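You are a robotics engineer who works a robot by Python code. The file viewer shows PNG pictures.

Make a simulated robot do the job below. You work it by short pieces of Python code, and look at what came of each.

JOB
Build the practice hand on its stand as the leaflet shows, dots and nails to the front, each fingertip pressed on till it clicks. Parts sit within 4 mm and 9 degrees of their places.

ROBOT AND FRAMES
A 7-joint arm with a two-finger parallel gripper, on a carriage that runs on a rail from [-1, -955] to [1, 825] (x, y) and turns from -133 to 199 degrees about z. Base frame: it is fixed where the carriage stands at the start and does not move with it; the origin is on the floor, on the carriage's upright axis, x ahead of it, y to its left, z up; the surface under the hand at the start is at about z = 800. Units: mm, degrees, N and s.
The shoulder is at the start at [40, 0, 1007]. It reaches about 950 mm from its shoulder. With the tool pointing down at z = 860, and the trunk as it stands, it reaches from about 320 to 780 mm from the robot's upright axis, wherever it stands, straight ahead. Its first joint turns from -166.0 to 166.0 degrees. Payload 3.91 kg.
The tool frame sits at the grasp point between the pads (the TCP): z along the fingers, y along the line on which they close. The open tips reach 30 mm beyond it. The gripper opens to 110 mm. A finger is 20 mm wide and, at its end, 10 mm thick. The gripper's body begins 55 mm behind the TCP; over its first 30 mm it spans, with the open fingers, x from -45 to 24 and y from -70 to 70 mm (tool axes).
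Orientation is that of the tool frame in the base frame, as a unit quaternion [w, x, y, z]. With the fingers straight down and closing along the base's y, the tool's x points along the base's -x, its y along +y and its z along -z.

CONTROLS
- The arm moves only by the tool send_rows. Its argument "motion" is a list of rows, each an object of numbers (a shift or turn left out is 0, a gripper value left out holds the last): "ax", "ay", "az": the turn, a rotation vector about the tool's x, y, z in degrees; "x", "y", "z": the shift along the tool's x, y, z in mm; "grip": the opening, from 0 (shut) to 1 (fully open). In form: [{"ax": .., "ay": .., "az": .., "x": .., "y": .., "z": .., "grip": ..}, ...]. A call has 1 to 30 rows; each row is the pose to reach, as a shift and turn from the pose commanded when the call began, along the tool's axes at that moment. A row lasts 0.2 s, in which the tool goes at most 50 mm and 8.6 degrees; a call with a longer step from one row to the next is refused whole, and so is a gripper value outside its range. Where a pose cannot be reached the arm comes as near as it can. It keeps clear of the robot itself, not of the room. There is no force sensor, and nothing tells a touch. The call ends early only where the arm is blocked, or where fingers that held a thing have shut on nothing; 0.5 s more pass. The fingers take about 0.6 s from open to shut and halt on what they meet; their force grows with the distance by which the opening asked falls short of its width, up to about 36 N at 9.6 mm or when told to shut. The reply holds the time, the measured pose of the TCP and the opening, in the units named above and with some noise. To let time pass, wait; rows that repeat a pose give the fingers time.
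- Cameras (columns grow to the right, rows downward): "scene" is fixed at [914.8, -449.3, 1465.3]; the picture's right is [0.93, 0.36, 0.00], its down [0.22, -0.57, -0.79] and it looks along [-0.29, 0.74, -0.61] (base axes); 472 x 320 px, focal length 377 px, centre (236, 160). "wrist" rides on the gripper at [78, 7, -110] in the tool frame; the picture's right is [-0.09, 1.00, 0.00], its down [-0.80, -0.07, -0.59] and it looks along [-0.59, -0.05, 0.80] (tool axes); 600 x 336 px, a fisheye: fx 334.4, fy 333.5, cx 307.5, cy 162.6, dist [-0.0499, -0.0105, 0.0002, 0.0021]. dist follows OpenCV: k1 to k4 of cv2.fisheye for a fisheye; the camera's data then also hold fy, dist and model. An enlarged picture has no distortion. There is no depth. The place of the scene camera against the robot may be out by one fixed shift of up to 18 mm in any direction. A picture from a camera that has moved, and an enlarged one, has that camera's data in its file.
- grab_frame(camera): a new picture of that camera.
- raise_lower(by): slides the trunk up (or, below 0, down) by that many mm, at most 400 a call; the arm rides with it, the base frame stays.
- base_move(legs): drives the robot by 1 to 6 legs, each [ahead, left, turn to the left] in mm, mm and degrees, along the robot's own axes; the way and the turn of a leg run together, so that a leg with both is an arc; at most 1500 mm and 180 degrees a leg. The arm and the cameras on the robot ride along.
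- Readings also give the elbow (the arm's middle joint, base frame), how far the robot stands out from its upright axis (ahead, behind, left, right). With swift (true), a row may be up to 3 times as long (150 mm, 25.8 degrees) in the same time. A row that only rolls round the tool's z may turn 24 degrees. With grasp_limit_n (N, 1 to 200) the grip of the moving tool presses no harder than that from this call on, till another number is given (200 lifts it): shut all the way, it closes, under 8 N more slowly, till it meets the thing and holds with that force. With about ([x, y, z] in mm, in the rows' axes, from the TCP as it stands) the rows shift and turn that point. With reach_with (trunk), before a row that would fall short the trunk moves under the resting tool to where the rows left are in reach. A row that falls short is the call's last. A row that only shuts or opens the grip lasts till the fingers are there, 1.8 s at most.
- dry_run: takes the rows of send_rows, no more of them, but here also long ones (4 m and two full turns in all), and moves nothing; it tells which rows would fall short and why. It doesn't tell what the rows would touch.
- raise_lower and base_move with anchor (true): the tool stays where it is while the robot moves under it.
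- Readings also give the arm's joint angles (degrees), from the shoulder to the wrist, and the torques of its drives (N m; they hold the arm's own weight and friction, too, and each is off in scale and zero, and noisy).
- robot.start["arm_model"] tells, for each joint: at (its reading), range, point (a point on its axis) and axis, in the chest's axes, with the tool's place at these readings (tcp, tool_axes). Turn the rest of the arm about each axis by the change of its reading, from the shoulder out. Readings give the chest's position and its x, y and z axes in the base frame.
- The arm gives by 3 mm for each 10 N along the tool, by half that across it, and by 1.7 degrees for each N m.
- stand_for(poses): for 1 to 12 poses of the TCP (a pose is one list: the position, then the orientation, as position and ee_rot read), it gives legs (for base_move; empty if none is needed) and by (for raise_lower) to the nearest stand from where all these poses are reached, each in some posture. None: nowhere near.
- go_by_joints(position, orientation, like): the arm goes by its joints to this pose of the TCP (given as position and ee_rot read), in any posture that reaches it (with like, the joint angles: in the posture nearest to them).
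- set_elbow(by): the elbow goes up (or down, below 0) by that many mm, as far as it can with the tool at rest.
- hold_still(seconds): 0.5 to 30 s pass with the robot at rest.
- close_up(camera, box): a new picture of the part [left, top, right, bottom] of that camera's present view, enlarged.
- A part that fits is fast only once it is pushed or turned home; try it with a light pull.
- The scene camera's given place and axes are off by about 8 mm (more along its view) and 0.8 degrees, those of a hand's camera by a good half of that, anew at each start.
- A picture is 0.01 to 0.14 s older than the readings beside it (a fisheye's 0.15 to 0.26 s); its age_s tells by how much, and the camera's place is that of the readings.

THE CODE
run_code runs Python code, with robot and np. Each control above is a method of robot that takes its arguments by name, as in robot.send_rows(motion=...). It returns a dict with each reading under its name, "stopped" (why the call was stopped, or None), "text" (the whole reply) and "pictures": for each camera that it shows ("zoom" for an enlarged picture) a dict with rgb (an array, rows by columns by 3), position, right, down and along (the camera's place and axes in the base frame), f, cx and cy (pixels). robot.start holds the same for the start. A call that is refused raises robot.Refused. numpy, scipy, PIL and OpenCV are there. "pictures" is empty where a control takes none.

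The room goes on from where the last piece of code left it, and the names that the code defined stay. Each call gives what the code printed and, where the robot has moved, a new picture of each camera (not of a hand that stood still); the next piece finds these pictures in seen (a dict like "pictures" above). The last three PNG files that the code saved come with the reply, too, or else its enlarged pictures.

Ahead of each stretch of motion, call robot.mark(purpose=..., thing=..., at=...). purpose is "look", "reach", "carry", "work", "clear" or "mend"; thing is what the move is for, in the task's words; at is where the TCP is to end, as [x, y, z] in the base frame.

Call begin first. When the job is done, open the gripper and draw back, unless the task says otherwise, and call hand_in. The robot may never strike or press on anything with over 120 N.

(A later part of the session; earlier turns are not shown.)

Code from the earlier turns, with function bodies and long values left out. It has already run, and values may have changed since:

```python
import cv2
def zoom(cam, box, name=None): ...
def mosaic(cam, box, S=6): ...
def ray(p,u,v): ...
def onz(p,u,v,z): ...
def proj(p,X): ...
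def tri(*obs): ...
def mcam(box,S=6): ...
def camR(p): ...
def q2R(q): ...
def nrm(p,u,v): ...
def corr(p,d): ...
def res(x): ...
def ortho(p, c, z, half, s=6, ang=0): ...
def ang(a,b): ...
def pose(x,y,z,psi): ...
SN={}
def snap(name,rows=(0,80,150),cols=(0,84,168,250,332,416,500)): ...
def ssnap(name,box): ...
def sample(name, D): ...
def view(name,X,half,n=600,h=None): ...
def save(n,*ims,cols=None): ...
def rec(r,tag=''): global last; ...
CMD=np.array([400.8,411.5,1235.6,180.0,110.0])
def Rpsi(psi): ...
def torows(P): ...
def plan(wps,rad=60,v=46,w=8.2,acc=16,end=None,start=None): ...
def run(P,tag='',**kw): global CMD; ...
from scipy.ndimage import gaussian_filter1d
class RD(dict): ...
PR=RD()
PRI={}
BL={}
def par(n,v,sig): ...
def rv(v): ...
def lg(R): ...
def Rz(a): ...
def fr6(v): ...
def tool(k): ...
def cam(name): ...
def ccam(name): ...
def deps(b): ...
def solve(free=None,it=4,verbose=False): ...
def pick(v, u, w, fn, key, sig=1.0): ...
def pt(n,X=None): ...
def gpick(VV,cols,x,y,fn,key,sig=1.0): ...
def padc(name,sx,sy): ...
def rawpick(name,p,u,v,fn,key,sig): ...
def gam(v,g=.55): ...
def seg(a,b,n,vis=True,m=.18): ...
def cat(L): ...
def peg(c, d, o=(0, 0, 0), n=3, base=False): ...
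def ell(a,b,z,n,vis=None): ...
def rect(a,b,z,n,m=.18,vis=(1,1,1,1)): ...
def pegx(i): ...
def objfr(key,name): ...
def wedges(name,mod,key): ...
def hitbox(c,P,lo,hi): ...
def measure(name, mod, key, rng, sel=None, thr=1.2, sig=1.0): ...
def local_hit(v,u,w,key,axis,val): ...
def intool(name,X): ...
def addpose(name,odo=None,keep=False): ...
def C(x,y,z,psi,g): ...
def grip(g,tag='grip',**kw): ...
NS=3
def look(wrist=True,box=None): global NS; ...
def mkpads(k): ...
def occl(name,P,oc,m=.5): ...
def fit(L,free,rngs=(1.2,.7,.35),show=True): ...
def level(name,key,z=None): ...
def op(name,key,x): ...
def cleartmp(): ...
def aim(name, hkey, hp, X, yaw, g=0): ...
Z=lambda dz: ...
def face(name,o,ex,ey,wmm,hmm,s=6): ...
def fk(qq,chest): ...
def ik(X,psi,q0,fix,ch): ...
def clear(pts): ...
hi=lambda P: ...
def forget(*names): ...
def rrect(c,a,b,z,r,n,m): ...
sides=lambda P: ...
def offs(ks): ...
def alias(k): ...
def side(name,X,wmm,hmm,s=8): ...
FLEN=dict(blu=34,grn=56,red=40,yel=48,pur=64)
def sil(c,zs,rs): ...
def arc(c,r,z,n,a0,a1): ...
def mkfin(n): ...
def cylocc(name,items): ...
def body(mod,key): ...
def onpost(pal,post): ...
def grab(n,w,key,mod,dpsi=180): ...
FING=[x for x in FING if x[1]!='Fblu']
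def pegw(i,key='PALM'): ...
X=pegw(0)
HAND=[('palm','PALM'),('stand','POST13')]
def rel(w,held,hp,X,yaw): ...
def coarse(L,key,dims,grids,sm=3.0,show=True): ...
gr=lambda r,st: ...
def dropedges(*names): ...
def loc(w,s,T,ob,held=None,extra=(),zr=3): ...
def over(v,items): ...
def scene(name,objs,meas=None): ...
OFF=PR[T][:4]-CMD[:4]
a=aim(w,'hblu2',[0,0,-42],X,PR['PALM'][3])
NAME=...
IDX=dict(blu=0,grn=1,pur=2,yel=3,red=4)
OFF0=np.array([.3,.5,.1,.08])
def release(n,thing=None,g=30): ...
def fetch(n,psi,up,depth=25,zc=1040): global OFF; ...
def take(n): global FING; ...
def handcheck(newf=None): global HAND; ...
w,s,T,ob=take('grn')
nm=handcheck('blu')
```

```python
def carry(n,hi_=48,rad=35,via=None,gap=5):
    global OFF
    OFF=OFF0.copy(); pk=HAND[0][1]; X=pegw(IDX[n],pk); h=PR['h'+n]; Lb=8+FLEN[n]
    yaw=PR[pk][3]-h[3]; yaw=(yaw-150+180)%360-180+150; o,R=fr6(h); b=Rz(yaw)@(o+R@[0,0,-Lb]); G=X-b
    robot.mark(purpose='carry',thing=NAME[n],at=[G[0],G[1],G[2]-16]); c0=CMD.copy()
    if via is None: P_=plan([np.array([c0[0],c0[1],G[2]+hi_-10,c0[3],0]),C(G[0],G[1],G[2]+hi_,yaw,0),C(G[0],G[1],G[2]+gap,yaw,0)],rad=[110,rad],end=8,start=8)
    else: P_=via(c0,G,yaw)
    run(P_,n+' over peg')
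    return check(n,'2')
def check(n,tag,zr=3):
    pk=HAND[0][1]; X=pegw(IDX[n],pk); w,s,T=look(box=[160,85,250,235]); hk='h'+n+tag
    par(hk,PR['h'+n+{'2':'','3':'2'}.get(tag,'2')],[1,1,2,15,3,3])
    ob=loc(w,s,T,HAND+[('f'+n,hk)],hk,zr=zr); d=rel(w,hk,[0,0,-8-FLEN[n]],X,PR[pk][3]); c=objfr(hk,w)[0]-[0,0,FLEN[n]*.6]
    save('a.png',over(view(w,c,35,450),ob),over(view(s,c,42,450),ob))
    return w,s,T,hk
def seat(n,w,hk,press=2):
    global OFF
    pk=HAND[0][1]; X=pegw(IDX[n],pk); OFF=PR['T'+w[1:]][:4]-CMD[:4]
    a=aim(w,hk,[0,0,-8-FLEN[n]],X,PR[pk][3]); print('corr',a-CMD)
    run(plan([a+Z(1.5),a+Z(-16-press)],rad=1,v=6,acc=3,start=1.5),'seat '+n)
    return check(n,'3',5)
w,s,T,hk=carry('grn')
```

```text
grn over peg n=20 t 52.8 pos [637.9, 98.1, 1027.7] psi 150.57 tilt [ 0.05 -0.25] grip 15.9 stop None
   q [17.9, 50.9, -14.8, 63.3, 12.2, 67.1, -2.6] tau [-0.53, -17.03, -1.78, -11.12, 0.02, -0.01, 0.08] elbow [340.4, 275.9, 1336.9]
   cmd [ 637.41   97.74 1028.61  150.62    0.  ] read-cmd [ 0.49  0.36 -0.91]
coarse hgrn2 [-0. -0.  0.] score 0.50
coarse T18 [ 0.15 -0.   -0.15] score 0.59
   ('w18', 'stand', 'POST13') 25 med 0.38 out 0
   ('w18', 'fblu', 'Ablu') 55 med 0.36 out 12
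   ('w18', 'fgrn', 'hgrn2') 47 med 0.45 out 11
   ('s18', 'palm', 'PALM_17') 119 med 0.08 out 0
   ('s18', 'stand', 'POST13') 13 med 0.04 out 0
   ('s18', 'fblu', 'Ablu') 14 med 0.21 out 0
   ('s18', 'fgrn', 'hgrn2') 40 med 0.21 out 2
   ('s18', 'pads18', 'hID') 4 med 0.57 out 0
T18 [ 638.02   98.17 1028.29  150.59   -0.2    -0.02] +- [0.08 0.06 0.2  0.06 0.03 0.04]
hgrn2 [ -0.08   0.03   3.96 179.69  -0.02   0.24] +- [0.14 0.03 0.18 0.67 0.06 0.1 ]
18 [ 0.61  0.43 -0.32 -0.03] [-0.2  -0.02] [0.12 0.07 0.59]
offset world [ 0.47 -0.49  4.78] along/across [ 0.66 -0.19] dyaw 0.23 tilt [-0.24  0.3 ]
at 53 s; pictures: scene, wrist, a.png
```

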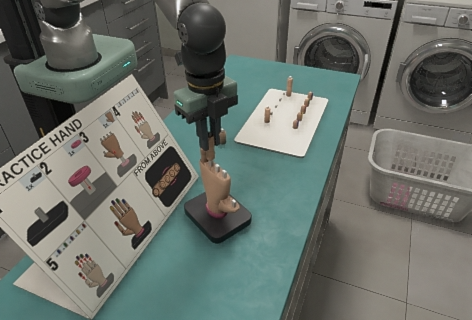

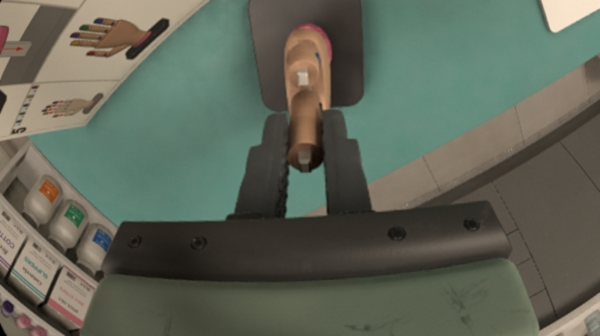

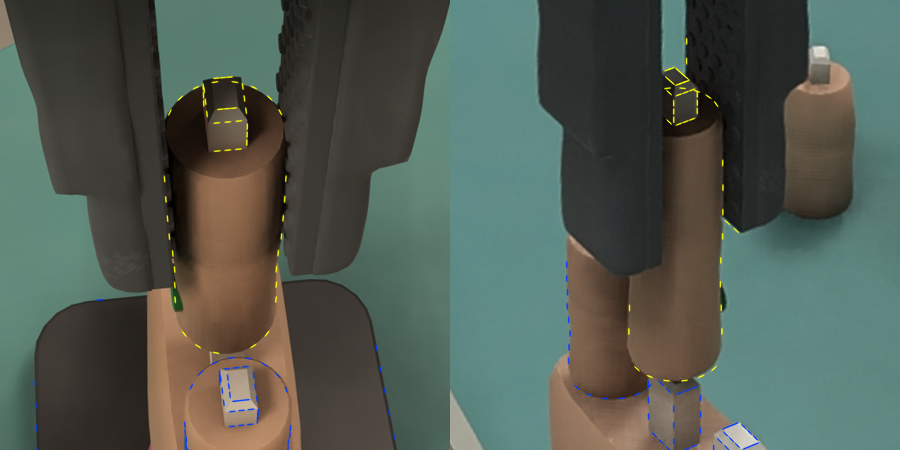

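```python
dropedges('w16','s16')
ob=loc(w,s,T,HAND+[('fgrn',hk)],hk,extra=['Ablu',HAND[0][1]]); d=rel(w,hk,[0,0,-64],pegw(1,HAND[0][1]),PR[HAND[0][1]][3])
def check(n,tag,zr=3):
    pk=HAND[0][1]; w,s,T=look(box=[160,85,250,235]); hk='h'+n+tag
    par(hk,PR['h'+n+{'2':'','3':'2'}.get(tag,'2')],[1,1,2,15,3,3])
    ob=loc(w,s,T,HAND+[('f'+n,hk)],hk,zr=zr,extra=[k for m,k in HAND if m!='stand'] if tag=='2' else []); d=rel(w,hk,[0,0,-8-FLEN[n]],pegw(IDX[n],pk),PR[pk][3]); c=objfr(hk,w)[0]-[0,0,FLEN[n]*.6]
    save('a.png',over(view(w,c,35,450),ob),over(view(s,c,42,450),ob))
    if tag!='2': dropedges(w,s)
    return w,s,T,hk
assert np.hypot(*d[:2])<1.2
w,s,T,hk=seat('grn',w,hk)
```

```text
coarse hgrn2 [-0. -0.  0.] score 0.50
coarse T18 [ 0.15 -0.   -0.15] score 0.59
   ('w18', 'stand', 'POST13') 25 med 0.32 out 0
   ('w18', 'fblu', 'Ablu') 54 med 0.32 out 14
   ('w18', 'fgrn', 'hgrn2') 48 med 0.45 out 12
   ('s18', 'palm', 'PALM_17') 119 med 0.08 out 0
   ('s18', 'stand', 'POST13') 13 med 0.04 out 0
   ('s18', 'fblu', 'Ablu') 14 med 0.17 out 0
   ('s18', 'fgrn', 'hgrn2') 40 med 0.21 out 3
   ('s18', 'pads18', 'hID') 4 med 0.54 out 0
T18 [ 637.91   98.36 1028.19  150.57   -0.24   -0.04] +- [0.15 0.22 0.23 0.07 0.05 0.05]
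hgrn2 [ -0.1    0.03   3.92 179.76  -0.01   0.23] +- [0.15 0.03 0.2  0.68 0.06 0.1 ]
Ablu [618.09 109.93 989.51 -29.38   0.01  -0.05] +- [0.11 0.18 0.16 0.65 0.12 0.12]
PALM_17 [647.86  92.52 963.48 -29.96  -0.07  -0.05] +- [0.05 0.07 0.05 0.11 0.09 0.08]
18 [ 0.5   0.62 -0.42 -0.05] [-0.24 -0.04] [0.01 0.26 0.49]
offset world [ 0.39 -0.36  4.65] along/across [ 0.52 -0.12] dyaw 0.29 tilt [-0.25  0.34]
corr [-0.39  0.36 -4.65 -0.29  0.  ]
seat grn n=7 t 54.3 pos [637.2, 98.2, 1008.1] psi 150.57 tilt [ 0.05 -0.25] grip 15.9 stop None
   q [17.9, 52.0, -14.5, 64.6, 12.4, 64.7, -2.8] tau [-0.13, -15.36, -1.16, -8.33, 0.05, -0.02, 0.04] elbow [346.8, 275.7, 1332.5]
   cmd [ 637.02   98.1  1005.96  150.33    0.  ] read-cmd [0.18 0.1  2.14]
coarse hgrn3 [-0. -0.  0.] score 0.52
coarse T19 [ 0.15 -0.15  2.35] score 0.58
   ('w19', 'palm', 'PALM_17') 13 med 0.37 out 2
   ('w19', 'stand', 'POST13') 25 med 0.36 out 1
   ('w19', 'fblu', 'Ablu') 56 med 0.23 out 14
   ('w19', 'fgrn', 'hgrn3') 44 med 0.22 out 8
   ('s19', 'palm', 'PALM_17') 99 med 0.57 out 1
   ('s19', 'stand', 'POST13') 13 med 0.04 out 0
   ('s19', 'fblu', 'Ablu') 7 med 0.19 out 0
   ('s19', 'fgrn', 'hgrn3') 40 med 0.16 out 3
   ('s19', 'pads19', 'hID') 4 med 0.40 out 0
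T19 [ 637.69   98.7  1008.06  150.46   -0.29   -0.09] +- [0.06 0.05 0.15 0.04 0.03 0.04]
hgrn3 [ -0.22   0.03   3.79 180.03  -0.13  -0.45] +- [0.11 0.03 0.15 0.62 0.07 0.21]
19 [0.68 0.59 2.1  0.13] [-0.29 -0.09] [ 0.49  0.5  -0.04]
offset world [ -0.26   0.35 -15.62] along/across [-0.4   0.17] dyaw 0.45 tilt [ 0.24 -0.05]
at 54 s; pictures: scene, wrist, a.png
```

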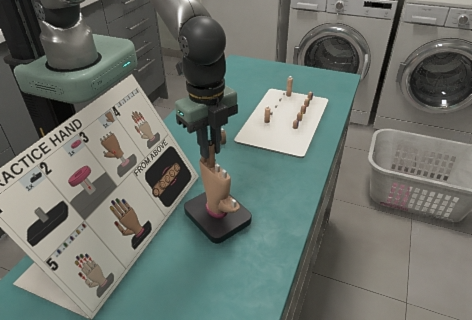

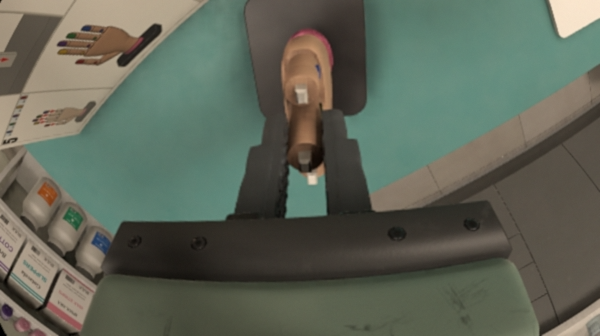

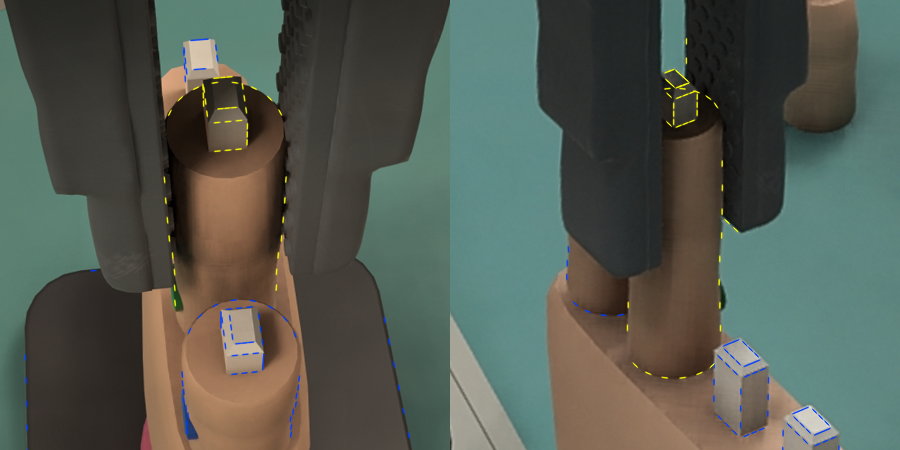

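```python
X=pegw(4,HAND[0][1]); print(X)
print(robot.dry_run(motion=torows([C(640,150,1060,150,0),C(722,115,985,150,0),C(X[0],X[1],975,150,0),C(X[0]+4,X[1]-2,930,150,0)]))['text'])
def fetch(n,psi,up,depth=25,zc=1040,g=33):
    global OFF
    OFF=OFF0.copy(); f=PR['F'+n].copy(); zg=f[2]-8-depth+30; c0=CMD.copy()
    robot.mark(purpose='reach',thing=NAME[n],at=[f[0],f[1],zg])
    P_=plan([c0+Z(up+45),C(f[0],f[1],zc,psi-(psi-c0[3])*.2,g),C(f[0],f[1],zg+50,psi,g),C(f[0],f[1],zg,psi,g)],rad=[45,zc-zg-55,5],end=6)
    run(P_,'to '+n)
release('grn'); fetch('red',PR['Fred'][3]+180,41,depth=22,g=36,zc=1020)
w,s,T=look(); ob=loc(w,s,T,FING+[('tray','TRAY')]+HAND[:0],extra=['Fred']); print(intool(w,PR['Fred'][:3]),PR['Fred'][3]-PR[T][3])
nm=handcheck('grn')
save('a.png',over(view(w,CMD[:3]-[0,0,20],30,400),ob),over(view(s,CMD[:3]-[0,0,25],40,400),ob),over(view(nm,pegw(1),55,400),HAND))
```

```text
[703.39  60.48 903.54]
every row is in reach
open n=1 t 54.9 pos [637.3, 99.2, 1006.0] psi 150.57 tilt [ 0.05 -0.25] grip 30.2 stop None
   q [17.9, 52.1, -14.4, 64.7, 12.5, 64.4, -2.8] tau [-0.35, -17.6, -2.1, -11.09, -0.05, 0.07, 0.05] elbow [346.8, 275.7, 1332.5]
   cmd [ 637.02   98.1  1005.96  150.33   30.  ] read-cmd [0.28 1.1  0.04]
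to red n=26 t 60.5 pos [543.3, 365.6, 846.5] psi 301.33 tilt [ 0.14 -0.21] grip 36.2 stop None
   q [12.6, 48.4, 13.5, 105.6, -21.9, 28.5, -105.3] tau [-0.77, -14.53, 2.12, -6.73, -0.05, -0.03, 0.1] elbow [342.6, 325.0, 1353.4]
   cmd [542.45 364.57 847.66 301.46  36.  ] read-cmd [ 0.85  1.03 -1.16]
coarse T20 [ 0.15  1.2  -0.3 ] score 0.57
   ('w20', 'fred', 'Fred') 54 med 0.50 out 12
   ('w20', 'tray', 'TRAY') 26 med 0.04 out 0
   ('s20', 'fred', 'Fred') 54 med 0.23 out 6
T20 [543.01 366.01 847.8  301.32  -0.21  -0.03] +- [0.08 0.12 0.19 0.05 0.03 0.05]
Fred [542.75 365.06 847.71 122.15   0.01   0.01] +- [0.04 0.05 0.07 0.57 0.04 0.04]
20 [ 0.55  1.44  0.14 -0.15] [-0.21 -0.03] [-0.29  0.41  1.3 ]
[ 0.68 -0.71 -0.09] -179.16166224084304
coarse Agrn [0.  0.3] score 0.80
   ('s20b', 'palm', 'PALM_20') 99 med 0.09 out 0
   ('s20b', 'stand', 'POST13') 11 med 0.04 out 0
   ('s20b', 'fblu', 'Ablu') 44 med 0.17 out 1
   ('s20b', 'fgrn', 'Agrn') 62 med 0.11 out 3
PALM_20 [647.9   92.54 963.48 -29.81  -0.08  -0.05] +- [0.08 0.11 0.05 0.17 0.11 0.1 ]
Agrn [ 637.9    98.46 1011.7   -29.36    0.09    0.18] +- [0.21 0.36 0.3  2.06 0.3  0.22]
seat error [0.04 0.17 0.23 0.6  0.09 0.18]
at 61 s; pictures: scene, wrist, a.png
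```

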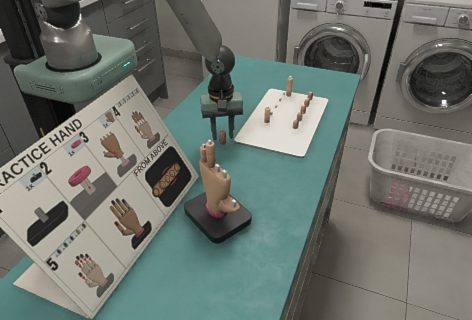

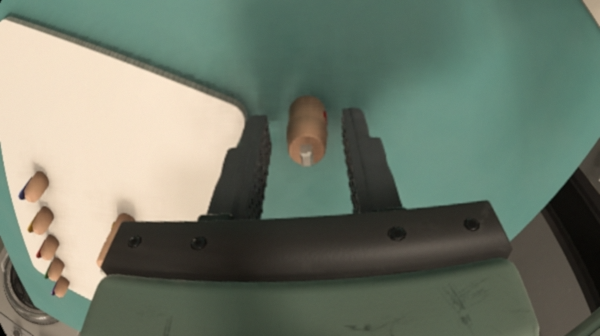

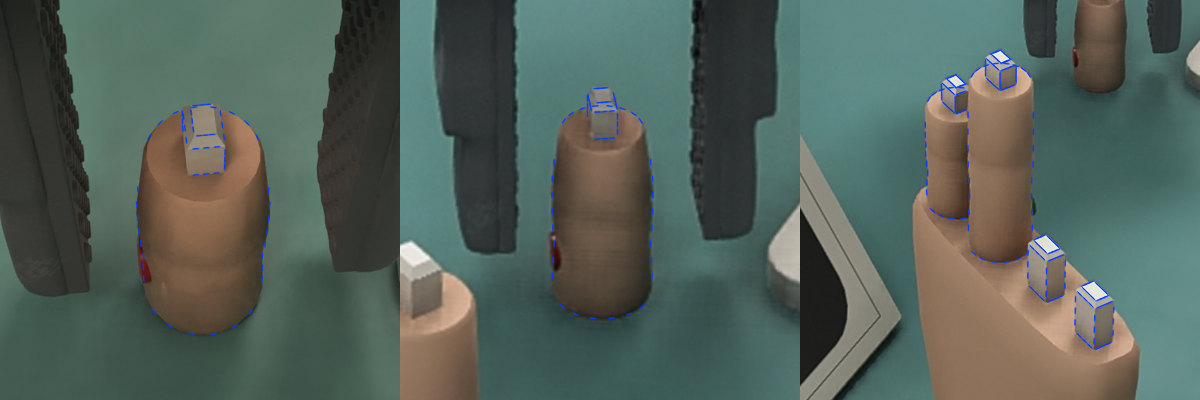

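```python
w,s,T,ob=take('red')
assert abs(PR['hred'][4])<2 and abs(PR['hred'][5])<2
def viathumb(c0,G,yaw,gap=5):
    return plan([np.array([c0[0],c0[1],985,c0[3],0]),C(G[0]+14,G[1]+75,G[2]+40,yaw,0),C(G[0],G[1],G[2]+24,yaw,0),C(G[0],G[1],G[2]+gap,yaw,0)],rad=[110,35,16],end=8,start=8)
w,s,T,hk=carry('red',via=viathumb)
```

```text
grip n=1 t 61.1 pos [543.4, 365.6, 846.6] psi 301.33 tilt [ 0.14 -0.21] grip 18.6 stop None
   q [12.6, 48.4, 13.6, 105.6, -21.9, 28.5, -105.3] tau [-0.52, -14.48, 2.44, -6.69, -0.04, 0.05, 0.06] elbow [342.6, 325.0, 1353.4]
   cmd [542.45 364.57 847.66 301.46   0.  ] read-cmd [ 0.95  1.03 -1.06]
coarse hred [-0.  -0.1  0. ] score 0.44
coarse T21 [ 0.15  1.65 -1.05] score 0.71
   ('w21', 'fred', 'hred') 55 med 0.58 out 15
   ('w21', 'tray', 'TRAY') 33 med 0.04 out 1
   ('s21', 'fred', 'hred') 48 med 0.27 out 2
T21 [543.15 365.53 846.61 301.34  -0.19  -0.08] +- [0.11 0.3  0.24 0.05 0.04 0.06]
hred [   1.29   -0.34    1.77 -179.68    0.5     0.67] +- [0.25 0.04 0.34 0.62 0.08 0.16]
21 [ 0.7   0.97 -1.05 -0.12] [-0.19 -0.08] [-0.25 -0.07  0.01]
moved by [ 0.78 -0.8   0.67]
red over peg n=27 t 67.0 pos [704.2, 59.5, 954.4] psi 150.23 tilt [-0.03 -0.11] grip 18.4 stop None
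   q [23.2, 75.0, -12.9, 26.1, 12.7, 79.4, 1.1] tau [-0.59, -19.9, -1.16, -11.42, -0.12, -0.04, 0.1] elbow [381.8, 224.7, 1187.5]
   cmd [703.88  59.83 954.68 149.79   0.  ] read-cmd [ 0.32 -0.33 -0.28]
coarse hred2 [-0. -0.  0.] score 0.51
coarse T22 [-0.75 -0.9  -0.3 ] score 0.32
   ('w22', 'palm', 'PALM_20') 41 med 0.20 out 2
   ('w22', 'stand', 'POST13') 18 med 0.35 out 0
   ('w22', 'fblu', 'Ablu') 3 med 1.23 out 2
   ('w22', 'fgrn', 'Agrn') 27 med 0.30 out 4
   ('w22', 'fred', 'hred2') 45 med 0.35 out 13
   ('s22', 'palm', 'PALM_20') 15 med 0.11 out 0
   ('s22', 'stand', 'POST13') 11 med 0.04 out 0
   ('s22', 'fred', 'hred2') 36 med 0.35 out 1
   ('s22', 'pads22', 'hID') 5 med 0.29 out 0
T22 [703.38  59.58 954.66 150.2   -0.05  -0.06] +- [0.07 0.08 0.15 0.05 0.04 0.05]
hred2 [   0.93   -0.3     1.27 -178.98    0.21    0.12] +- [0.11 0.03 0.15 0.62 0.12 0.27]
PALM_20 [647.94  92.57 963.47 -29.71  -0.09   0.04] +- [0.06 0.07 0.04 0.09 0.09 0.08]
Ablu [618.09 109.93 989.49 -29.3    0.01  -0.04] +- [0.03 0.03 0.06 0.63 0.11 0.1 ]
Agrn [ 637.89   98.68 1011.54  -29.34    0.01    0.32] +- [0.08 0.08 0.1  0.72 0.23 0.17]
22 [-0.51 -0.26 -0.02  0.41] [-0.05 -0.06] [-0.82  0.08  0.26]
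offset world [-0.75 -0.69  4.47] along/across [-0.31 -0.97] dyaw 0.92 tilt [-0.05  0.3 ]
at 67 s; pictures: scene, wrist, a.png
```

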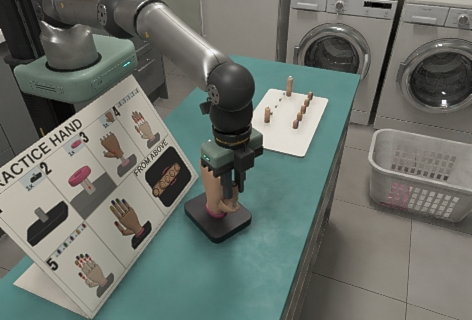

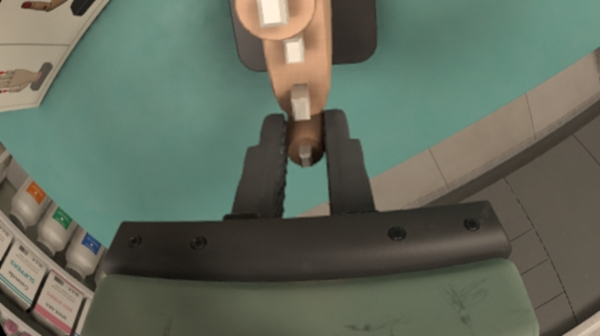

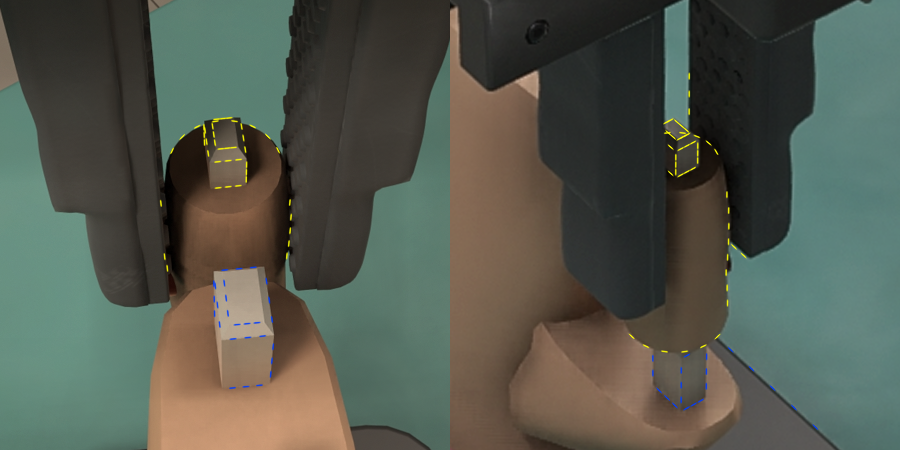

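```python
dropedges('w21','s21')
w,s,T,hk=seat('red',w,hk,press=1.3)
```

```text
corr [ 0.75  0.68 -4.47 -0.92  0.  ]
seat red n=7 t 68.7 pos [705.3, 60.7, 934.4] psi 148.79 tilt [ 0.22 -0.06] grip 18.4 stop None
   q [23.1, 76.5, -12.8, 26.4, 12.8, 77.6, 2.4] tau [-0.58, -18.41, -0.7, -10.7, -0.07, 0.2, 0.06] elbow [387.4, 226.1, 1179.9]
   cmd [704.63  60.51 932.91 148.87   0.  ] read-cmd [0.67 0.19 1.49]
coarse hred3 [-0. -0. -1.] score 0.51
coarse T23 [0.6 0.3 1.3] score 0.32
   ('w23', 'palm', 'PALM_20') 40 med 0.50 out 7
   ('w23', 'stand', 'POST13') 11 med 0.57 out 3
   ('w23', 'fblu', 'Ablu') 12 med 2.23 out 11
   ('w23', 'fgrn', 'Agrn') 30 med 0.31 out 8
   ('w23', 'fred', 'hred3') 31 med 0.34 out 6
   ('s23', 'stand', 'POST13') 10 med 0.05 out 0
   ('s23', 'fblu', 'Ablu') 1 med 0.32 out 0
   ('s23', 'fred', 'hred3') 40 med 0.31 out 4
   ('s23', 'pads23', 'hID') 5 med 0.77 out 0
T23 [704.59  60.58 934.3  148.57  -0.08  -0.1 ] +- [0.04 0.04 0.06 0.04 0.02 0.03]
hred3 [   0.88   -0.31    1.2  -179.31    0.44    0.01] +- [0.08 0.04 0.1  0.65 0.27 0.25]
23 [-0.04  0.06  1.38 -0.3 ] [-0.08 -0.1 ] [-0.71 -0.12 -0.1 ]
offset world [  0.39   0.17 -15.97] along/across [0.26 0.34] dyaw -1.03 tilt [0.12 0.46]
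at 69 s; pictures: scene, wrist, a.png
```

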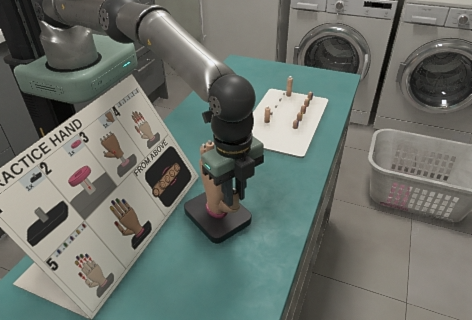

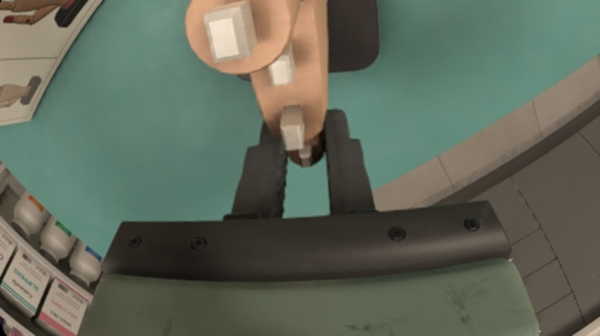

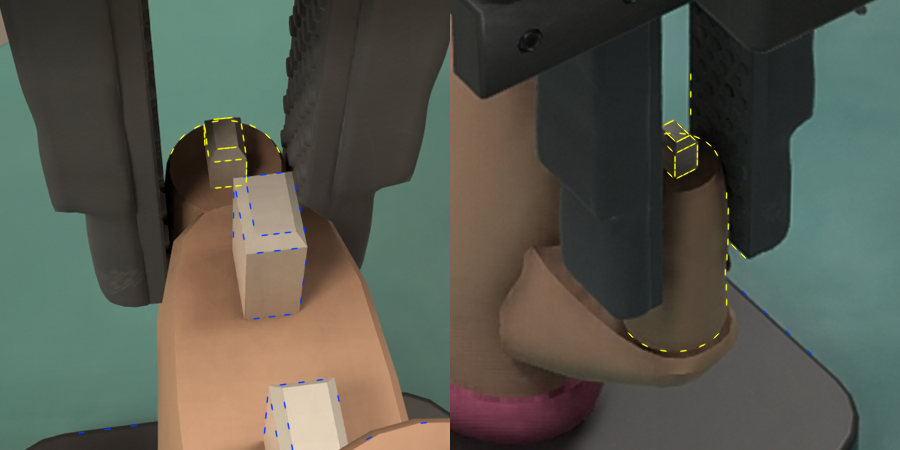

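```python
release('red',g=32)
OFF=OFF0.copy(); f=PR['Fyel'].copy(); zg=f[2]-8-25+30; c0=CMD.copy(); psi=f[3]-180
robot.mark(purpose='reach',thing=NAME['yel'],at=[f[0],f[1],zg])
run(plan([c0+Z(70),C(715,140,1003,145,33),C(f[0],f[1],985,psi,33),C(f[0],f[1],zg,psi,33)],rad=[28,40,70],end=6),'to yel')
w,s,T,ob=take('yel'); nm=handcheck('red')
save('a.png',over(view(w,CMD[:3]-[0,0,20],30,400),ob),over(view(s,CMD[:3]-[0,0,25],40,400),ob),over(view(nm,pegw(3)-[0,0,15],75,400),HAND))
```

```text
open n=1 t 69.2 pos [704.6, 62.3, 933.1] psi 148.79 tilt [0.25 0.05] grip 32.2 stop None
   q [23.1, 76.5, -12.8, 26.5, 12.8, 77.5, 2.4] tau [-0.46, -19.68, -0.92, -11.56, -0.04, 0.05, 0.03] elbow [384.5, 226.2, 1178.7]
   cmd [704.63  60.51 932.91 148.87  32.  ] read-cmd [-0.03  1.79  0.19]
to yel n=19 t 73.5 pos [630.2, 504.3, 861.1] psi 90.08 tilt [ 0.08 -0.24] grip 32.2 stop None
   q [-25.8, 58.1, -22.2, 82.6, 26.7, 44.5, 84.0] tau [-1.36, -16.66, -3.77, -8.14, 0.05, -0.02, 0.11] elbow [355.4, 518.0, 1297.5]
   cmd [631.01 504.22 860.65  89.66  33.  ] read-cmd [-0.81  0.08  0.45]
grip n=1 t 74.2 pos [630.0, 504.4, 861.0] psi 90.08 tilt [ 0.08 -0.24] grip 16.2 stop None
   q [-25.8, 58.1, -22.2, 82.7, 26.7, 44.5, 84.0] tau [-0.38, -16.47, -3.82, -8.68, -0.03, -0.02, 0.02] elbow [355.4, 518.0, 1297.5]
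   cmd [631.01 504.22 860.65  89.66   0.  ] read-cmd [-1.01  0.18  0.35]
coarse hyel [-0.3 -0.2 -1. ] score 0.52
coarse T24 [ 0.3   0.75 -0.15] score 0.48
   ('w24', 'fyel', 'hyel') 49 med 0.30 out 9
   ('w24', 'tray', 'TRAY') 35 med 0.08 out 0
   ('s24', 'fpur', 'Fpur') 3 med 0.18 out 0
   ('s24', 'fyel', 'hyel') 44 med 0.14 out 3
   ('s24', 'pads24', 'hID') 6 med 0.41 out 0
T24 [631.56 504.23 860.61  89.95  -0.27  -0.09] +- [0.13 0.49 0.12 0.03 0.05 0.07]
hyel [  0.01  -0.26   3.48 179.21   0.07  -0.25] +- [0.16 0.04 0.22 0.67 0.07 0.11]
24 [ 0.56  0.01 -0.04  0.29] [-0.27 -0.09] [ 1.56 -0.17 -0.39]
moved by [ 0.51 -0.46  0.34]
coarse Ared [0.4 0.7] score 0.78
   ('s24b', 'palm', 'PALM_24') 66 med 0.07 out 0
   ('s24b', 'stand', 'POST13') 8 med 0.08 out 0
   ('s24b', 'fblu', 'Ablu') 45 med 0.76 out 13
   ('s24b', 'fgrn', 'Agrn') 63 med 0.33 out 3
   ('s24b', 'fred', 'Ared') 62 med 0.14 out 1
PALM_24 [647.89  92.57 963.47 -29.37  -0.1   -0.03] +- [0.1  0.15 0.05 0.3  0.13 0.12]
Ared [703.8   61.16 935.74 -29.59  -0.     0.  ] +- [0.17 0.34 0.35 2.05 0.37 0.27]
seat error [ 0.29  0.42  0.28  0.12 -0.    0.  ]
at 74 s; pictures: scene, wrist, a.png
```

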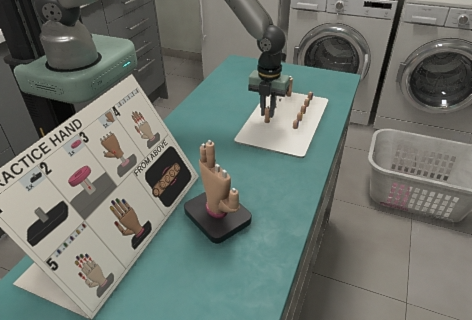

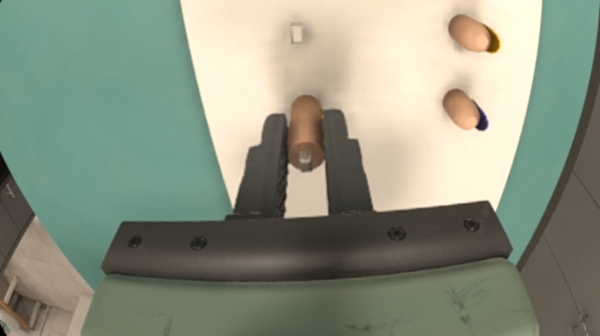

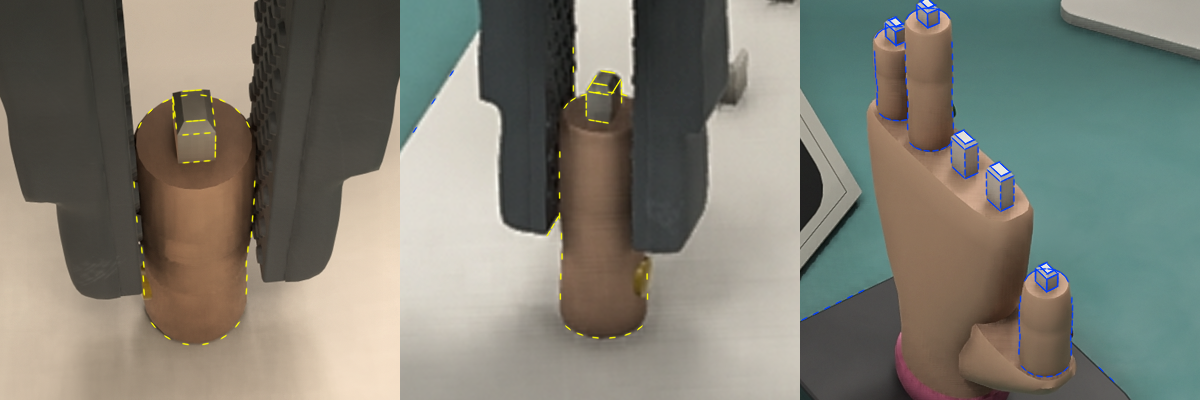

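```python
def handcheck(newf=None,newt=None,resnap=True):
    global HAND
    k=str(NS); nm='s'+k+'b'
    if resnap: ssnap(nm,[160,85,250,235]); alias(k)
    dropedges(nm); fr=[]
    for i,(m,old) in enumerate(HAND):
        if m=='stand': continue
        new=old.split('_')[0]+'_'+k; par(new,PR[old],[.3,.3,.05,.7,.3,.3] if m=='palm' else [.3,.3,.08,1.5,.4,.4]); HAND[i]=(m,new); fr.append(new)
    onpost(HAND[0][1],'POST13'); pk=HAND[0][1]; key=None
    if newf:
        X=pegw(IDX[newf],pk); key='A'+newf+'_'+k; par(key,[X[0],X[1],X[2]-16+FLEN[newf]+8,PR[pk][3],0,0],[.4,.4,.5,4,1,1]); HAND.append(('f'+newf,key))
    if newt:
        f=PR[dict(HAND)['f'+newt]]; key='N'+newt+'_'+k; par(key,[f[0],f[1],f[2]-8+TL,f[3],0,0],[.4,.4,1.5,5,1.5,1.5]); HAND.append(('tip',key))
    if key: fr.append(key); coarse(scene(nm,HAND,[key]),key,(0,2),[gr(2,.1),gr(4,.1)],show=False)
    fit(scene(nm,HAND),fr,(.5,.3),show=False)
    print('hand:',{k2:round(float(np.median(np.abs(BL[('e',nm,m,k2)][0]()))),2) for m,k2 in HAND if ('e',nm,m,k2) in BL})
    if key: print('seat error',PR[key]-PRI[key][0])
    return nm
nm=handcheck(resnap=False)
w,s,T,hk=carry('yel')
```

```text
hand: {'PALM_24': 0.08, 'POST13': 0.08, 'Ablu_24': 0.1, 'Agrn_24': 0.13, 'Ared_24': 0.14}
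yel over peg n=19 t 78.5 pos [677.8, 74.0, 1021.8] psi 151.51 tilt [-0.08  0.14] grip 16.2 stop None
   q [20.6, 61.4, -14.5, 43.7, 13.1, 76.1, -2.2] tau [-0.48, -18.67, -1.8, -11.38, -0.01, -0.02, 0.08] elbow [365.5, 250.5, 1278.4]
   cmd [ 677.89   74.81 1020.94  151.39    0.  ] read-cmd [-0.09 -0.81  0.86]
coarse hyel2 [-0.   0.2  0. ] score 0.50
coarse T25 [-0.    0.45 -0.45] score 0.40
   ('w25', 'palm', 'PALM_24') 13 med 0.21 out 0
   ('w25', 'stand', 'POST13') 21 med 0.38 out 0
   ('w25', 'fblu', 'Ablu_24') 7 med 0.37 out 0
   ('w25', 'fgrn', 'Agrn_24') 52 med 0.43 out 12
   ('w25', 'fyel', 'hyel2') 50 med 0.39 out 10
   ('s25', 'palm', 'PALM_24') 42 med 0.06 out 0
   ('s25', 'stand', 'POST13') 8 med 0.08 out 0
   ('s25', 'fblu', 'Ablu_24') 46 med 0.08 out 1
   ('s25', 'fgrn', 'Agrn_24') 29 med 0.13 out 0
   ('s25', 'fred', 'Ared_24') 60 med 0.14 out 1
   ('s25', 'fyel', 'hyel2') 37 med 0.18 out 2
   ('s25', 'pads25', 'hID') 4 med 0.33 out 0
T25 [ 678.18   75.72 1020.76  151.51    0.06    0.05] +- [0.08 0.09 0.19 0.06 0.03 0.04]
hyel2 [ -0.05  -0.07   3.37 179.9    0.14   0.05] +- [0.13 0.03 0.17 0.63 0.06 0.1 ]
PALM_24 [647.86  92.56 963.47 -29.3   -0.07  -0.01] +- [0.06 0.09 0.04 0.19 0.11 0.1 ]
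Ablu_24 [617.73 109.71 989.51 -28.76  -0.08   0.05] +- [0.07 0.09 0.06 1.13 0.27 0.25]
Agrn_24 [ 637.92   98.4  1011.56  -29.27   -0.11   -0.09] +- [0.06 0.08 0.06 0.54 0.08 0.08]
Ared_24 [703.81  61.19 935.74 -29.63  -0.04   0.02] +- [0.08 0.11 0.08 1.13 0.23 0.18]
25 [ 0.3   0.91 -0.19  0.12] [0.06 0.05] [ 0.38  1.72 -1.04]
offset world [0.15 0.05 4.63] along/across [0.11 0.12] dyaw 0.71 tilt [0.08 0.09]
at 78 s; pictures: scene, wrist, a.png
```

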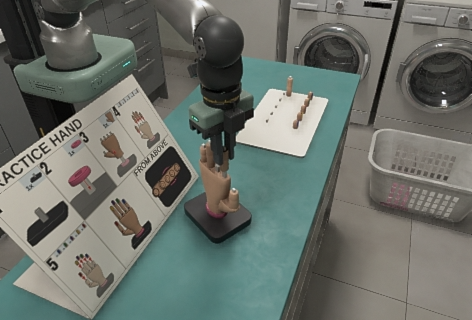

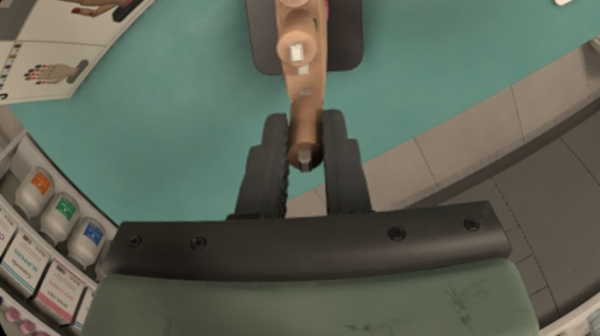

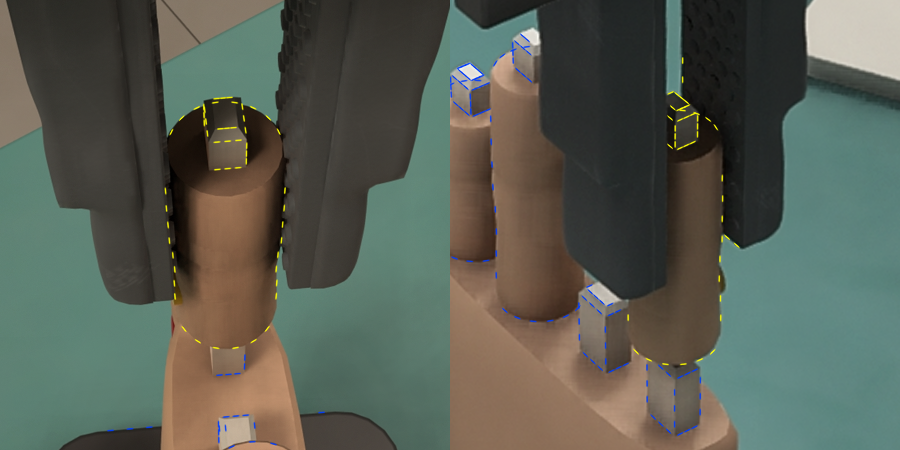

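```python
_fit=fit
def fit(L,free,rngs=(1.2,.7,.35),show=True):
    sd=_fit(L,free,rngs,show=False)
    if show:
        print('  fit:',' '.join('%s/%s %d:%.2f'%(it[0][0],it[2],len(r),np.median(np.abs(r))) for it in L if ('e',)+tuple(it[:3]) in BL for r in [BL[('e',)+tuple(it[:3])][0]()]))
        for k in free or []:
            if k[0] in 'Th': print(k,PR[k],'+-',sd[k])
    return sd
w,s,T,hk=seat('yel',w,hk,press=1.8)
```

```text
corr [-0.15 -0.05 -4.63 -0.71  0.  ]
seat yel n=7 t 80.1 pos [679.1, 74.1, 1000.9] psi 151.04 tilt [0.03 0.11] grip 16.2 stop None
   q [20.5, 62.4, -14.3, 45.1, 13.3, 73.6, -1.9] tau [-0.44, -17.0, -1.56, -10.33, -0.06, 0.06, 0.05] elbow [365.5, 249.9, 1270.1]
   cmd [677.74  74.76 998.51 150.69   0.  ] read-cmd [ 1.36 -0.66  2.39]
coarse hyel3 [-0. -0.  0.] score 0.51
coarse T26 [ 0.45 -0.45  1.9 ] score 0.41
  fit: w/PALM_24 4:2.59 w/POST13 23:0.35 w/Ablu_24 17:0.38 w/Agrn_24 55:0.42 w/hyel3 52:0.41 s/POST13 8:0.08 s/Ablu_24 10:0.52 s/Agrn_24 10:0.29 s/Ared_24 62:0.41 s/hyel3 41:0.22 s/hID 4:0.75
T26 [ 678.39   75.29 1000.71  150.94    0.04   -0.01] +- [0.05 0.05 0.15 0.05 0.02 0.03]
hyel3 [ -0.37  -0.02   2.92 179.96   0.16  -0.04] +- [0.1  0.03 0.14 0.64 0.06 0.09]
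26 [0.66 0.53 2.2  0.26] [ 0.04 -0.01] [-0.71  1.19 -0.19]
offset world [  0.59  -0.58 -15.87] along/across [ 0.8  -0.22] dyaw 0.20 tilt [0.1  0.09]
at 80 s; pictures: scene, wrist, a.png
```

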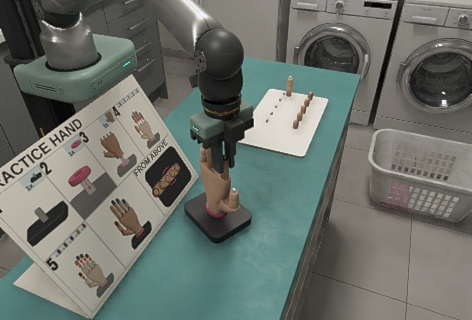

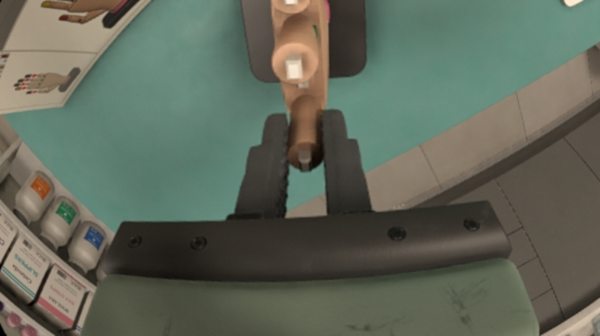

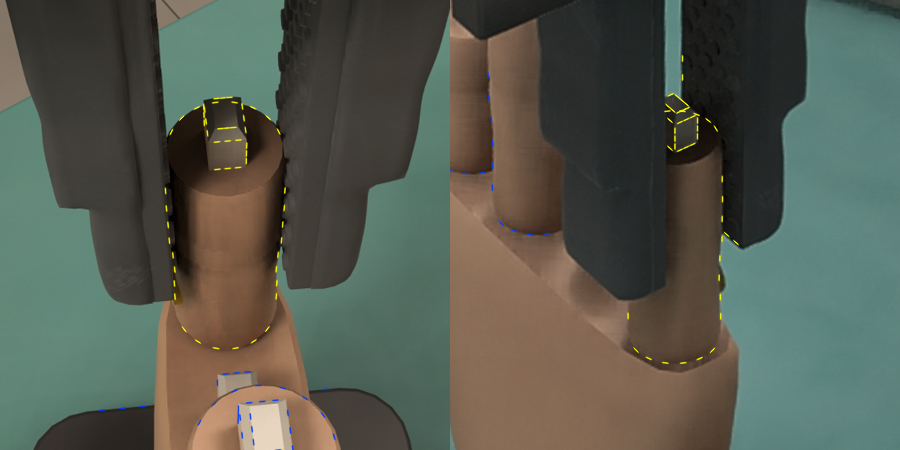

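```python
release('yel'); fetch('pur',PR['Fpur'][3]+180,42,depth=26,g=33,zc=1040)
w,s,T,ob=take('pur'); nm=handcheck('yel')
save('a.png',over(view(w,CMD[:3]-[0,0,20],30,400),ob),over(view(s,CMD[:3]-[0,0,25],40,400),ob),over(view(nm,pegw(3)-[0,0,15],75,400),HAND))
```

```text
open n=1 t 80.7 pos [678.4, 75.4, 997.5] psi 151.04 tilt [0.03 0.11] grip 30.2 stop None
   q [20.5, 62.5, -14.3, 45.3, 13.3, 73.3, -1.9] tau [-0.33, -19.05, -1.66, -11.4, -0.06, 0.03, 0.04] elbow [365.5, 249.9, 1270.1]
   cmd [677.74  74.76 998.51 150.69  30.  ] read-cmd [ 0.66  0.64 -1.01]
to pur n=25 t 86.0 pos [647.9, 687.1, 876.5] psi 279.24 tilt [0.16 0.01] grip 32.9 stop None
   q [-21.0, 65.6, 11.7, 59.2, -12.8, 56.2, -66.1] tau [-0.43, -18.65, 1.94, -10.37, -0.09, -0.01, 0.08] elbow [374.2, 516.8, 1250.6]
   cmd [648.74 687.02 875.83 279.19  33.  ] read-cmd [-0.84  0.08  0.67]
grip n=1 t 86.6 pos [647.9, 687.0, 876.5] psi 279.24 tilt [0.16 0.01] grip 15.9 stop None
   q [-21.0, 65.6, 11.7, 59.1, -12.8, 56.2, -66.1] tau [-0.4, -18.37, 2.27, -10.55, -0.04, 0.06, 0.03] elbow [374.2, 516.8, 1250.6]
   cmd [648.74 687.02 875.83 279.19   0.  ] read-cmd [-0.84 -0.02  0.67]
coarse hpur [-0. -0.  1.] score 0.51
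coarse T27 [ 0.3   0.3  -0.45] score 0.65
  fit: w/hpur 52:0.48 w/TRAY 38:0.10 s/hpur 50:0.25
T27 [649.43 687.85 875.51 279.14   0.03  -0.09] +- [0.11 0.16 0.12 0.04 0.06 0.06]
hpur [   0.29    0.04    4.34 -179.87   -0.06    0.17] +- [0.17 0.03 0.22 0.62 0.05 0.09]
27 [ 0.69  0.83 -0.32 -0.06] [ 0.03 -0.09] [ 1.53  0.85 -0.99]
moved by [ 0.48  0.05 -0.07]
hand: {'PALM_27': 0.06, 'POST13': 0.08, 'Ablu_27': 0.11, 'Agrn_27': 0.13, 'Ared_27': 0.12, 'Ayel_27': 0.11}
seat error [-0.24 -0.11  0.05  0.28 -0.01  0.11]
at 87 s; pictures: scene, wrist, a.png
```

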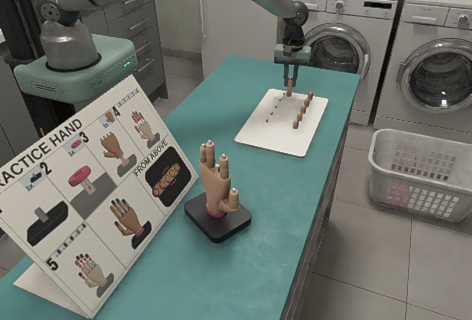

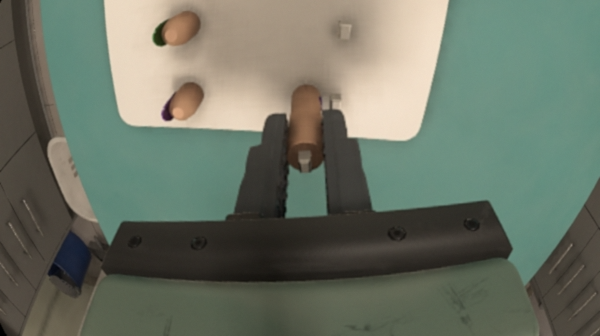

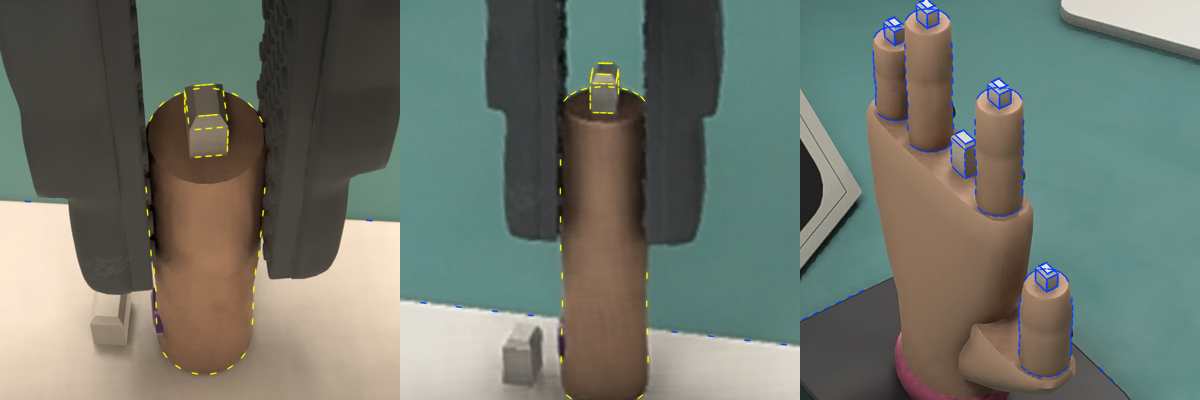

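```python
OFF0=np.array([.45,.65,-.2,.08])
w,s,T,hk=carry('pur',hi_=72,rad=30)
```

```text
pur over peg n=27 t 92.3 pos [657.5, 86.0, 1036.1] psi 150.82 tilt [-0.14 -0.08] grip 15.9 stop None
   q [19.0, 55.1, -15.1, 53.9, 12.8, 72.5, -2.4] tau [-0.21, -18.41, -1.83, -11.21, -0.03, 0.0, -0.02] elbow [352.9, 263.3, 1312.6]
   cmd [ 657.55   86.19 1036.34  150.51    0.  ] read-cmd [-0.05 -0.19 -0.24]
coarse hpur2 [-0. -0. -1.] score 0.53
coarse T28 [ 0.3 -0.   3. ] score 0.49
  fit: w/POST13 26:0.09 w/Ablu_27 52:0.31 w/Agrn_27 52:0.29 w/hpur2 47:0.38 s/PALM_27 21:0.07 s/POST13 8:0.08 s/Ablu_27 45:0.10 s/Agrn_27 13:0.13 s/Ared_27 60:0.13 s/Ayel_27 61:0.12 s/hpur2 29:0.51 s/hID 2:0.28
T28 [ 658.42   86.81 1038.76  150.82   -0.17    0.15] +- [0.09 0.11 0.19 0.06 0.03 0.04]
hpur2 [   0.68    0.02    4.89 -180.92   -0.22   -0.71] +- [0.13 0.03 0.18 0.64 0.06 0.22]
28 [0.88 0.62 2.43 0.32] [-0.17  0.15] [0.92 0.81 2.66]
offset world [-0.93  0.7   8.18] along/across [-1.16  0.16] dyaw -0.84 tilt [ 0.66 -0.37]
at 92 s; pictures: scene, wrist, a.png
```

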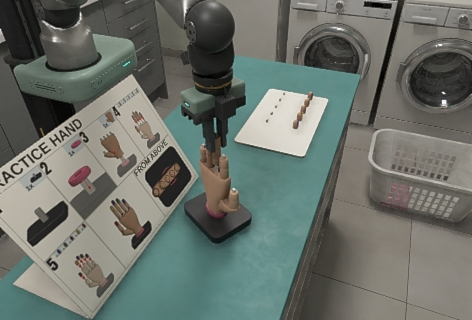

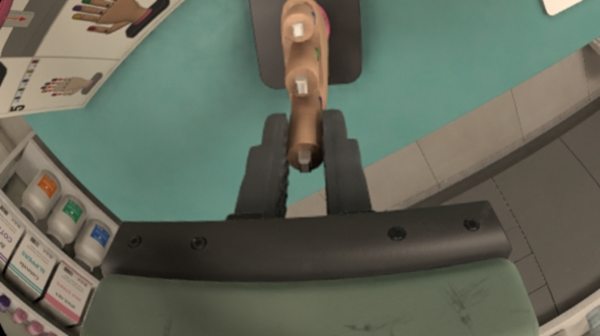

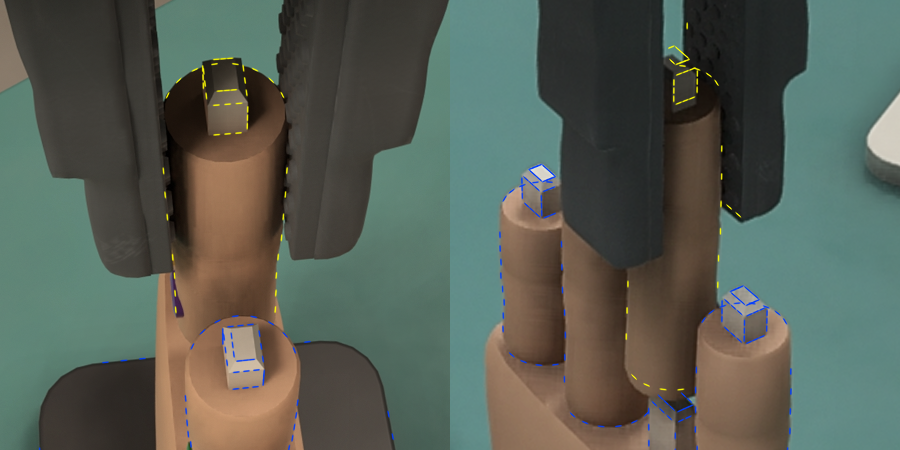

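```python
def tview(name,x,half,n=400,h=None):
    o,R=tool(name); return view(name,o+R@np.array(x,float),half,n,h)
for m,k in HAND:
    if m!='stand': PR[k]=PRI[k][0].copy()
dropedges(w,s); solve([k for m,k in HAND if m!='stand'])
ob=loc(w,s,T,HAND+[('fpur',hk)],hk,zr=1.8,extra=[k for m,k in HAND if m!='stand']); pk=HAND[0][1]; d=rel(w,hk,[0,0,-72],pegw(2,pk),PR[pk][3])
a=tview('w27',[0,0,-15],22,400,600); b=tview(w,[0,0,-15],22,400,600)
save('a.png',gam(a,.7),gam(b,.7),over(gam(tview(w,[0,0,-40],30,400,600),.7),ob))
save('b.png',gam(tview(s,[0,0,-42],24,500,900),.6),over(gam(tview(s,[0,0,-42],24,500,900),.6),ob))
```

```text
coarse hpur2 [-0. -0. -1.] score 0.53
coarse T28 [ 0.6 -0.3  1.8] score 0.48
  fit: w/POST13 26:0.15 w/Ablu_27 53:0.41 w/Agrn_27 52:0.33 w/hpur2 47:0.38 s/PALM_27 20:0.07 s/POST13 8:0.08 s/Ablu_27 45:0.09 s/Agrn_27 13:0.13 s/Ared_27 60:0.13 s/Ayel_27 61:0.12 s/hpur2 33:1.24 s/hID 4:1.61
T28 [ 658.5    86.73 1038.49  150.82   -0.16    0.14] +- [0.09 0.11 0.2  0.06 0.03 0.04]
hpur2 [   0.05    0.08    4.02 -180.69   -0.09   -0.49] +- [0.14 0.03 0.18 0.65 0.07 0.23]
28 [0.95 0.55 2.15 0.32] [-0.16  0.14] [1.   0.73 2.39]
offset world [-0.18 -0.01  7.03] along/across [-0.16 -0.1 ] dyaw -0.62 tilt [ 0.53 -0.16]
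at 92 s; pictures: a.png, b.png
```

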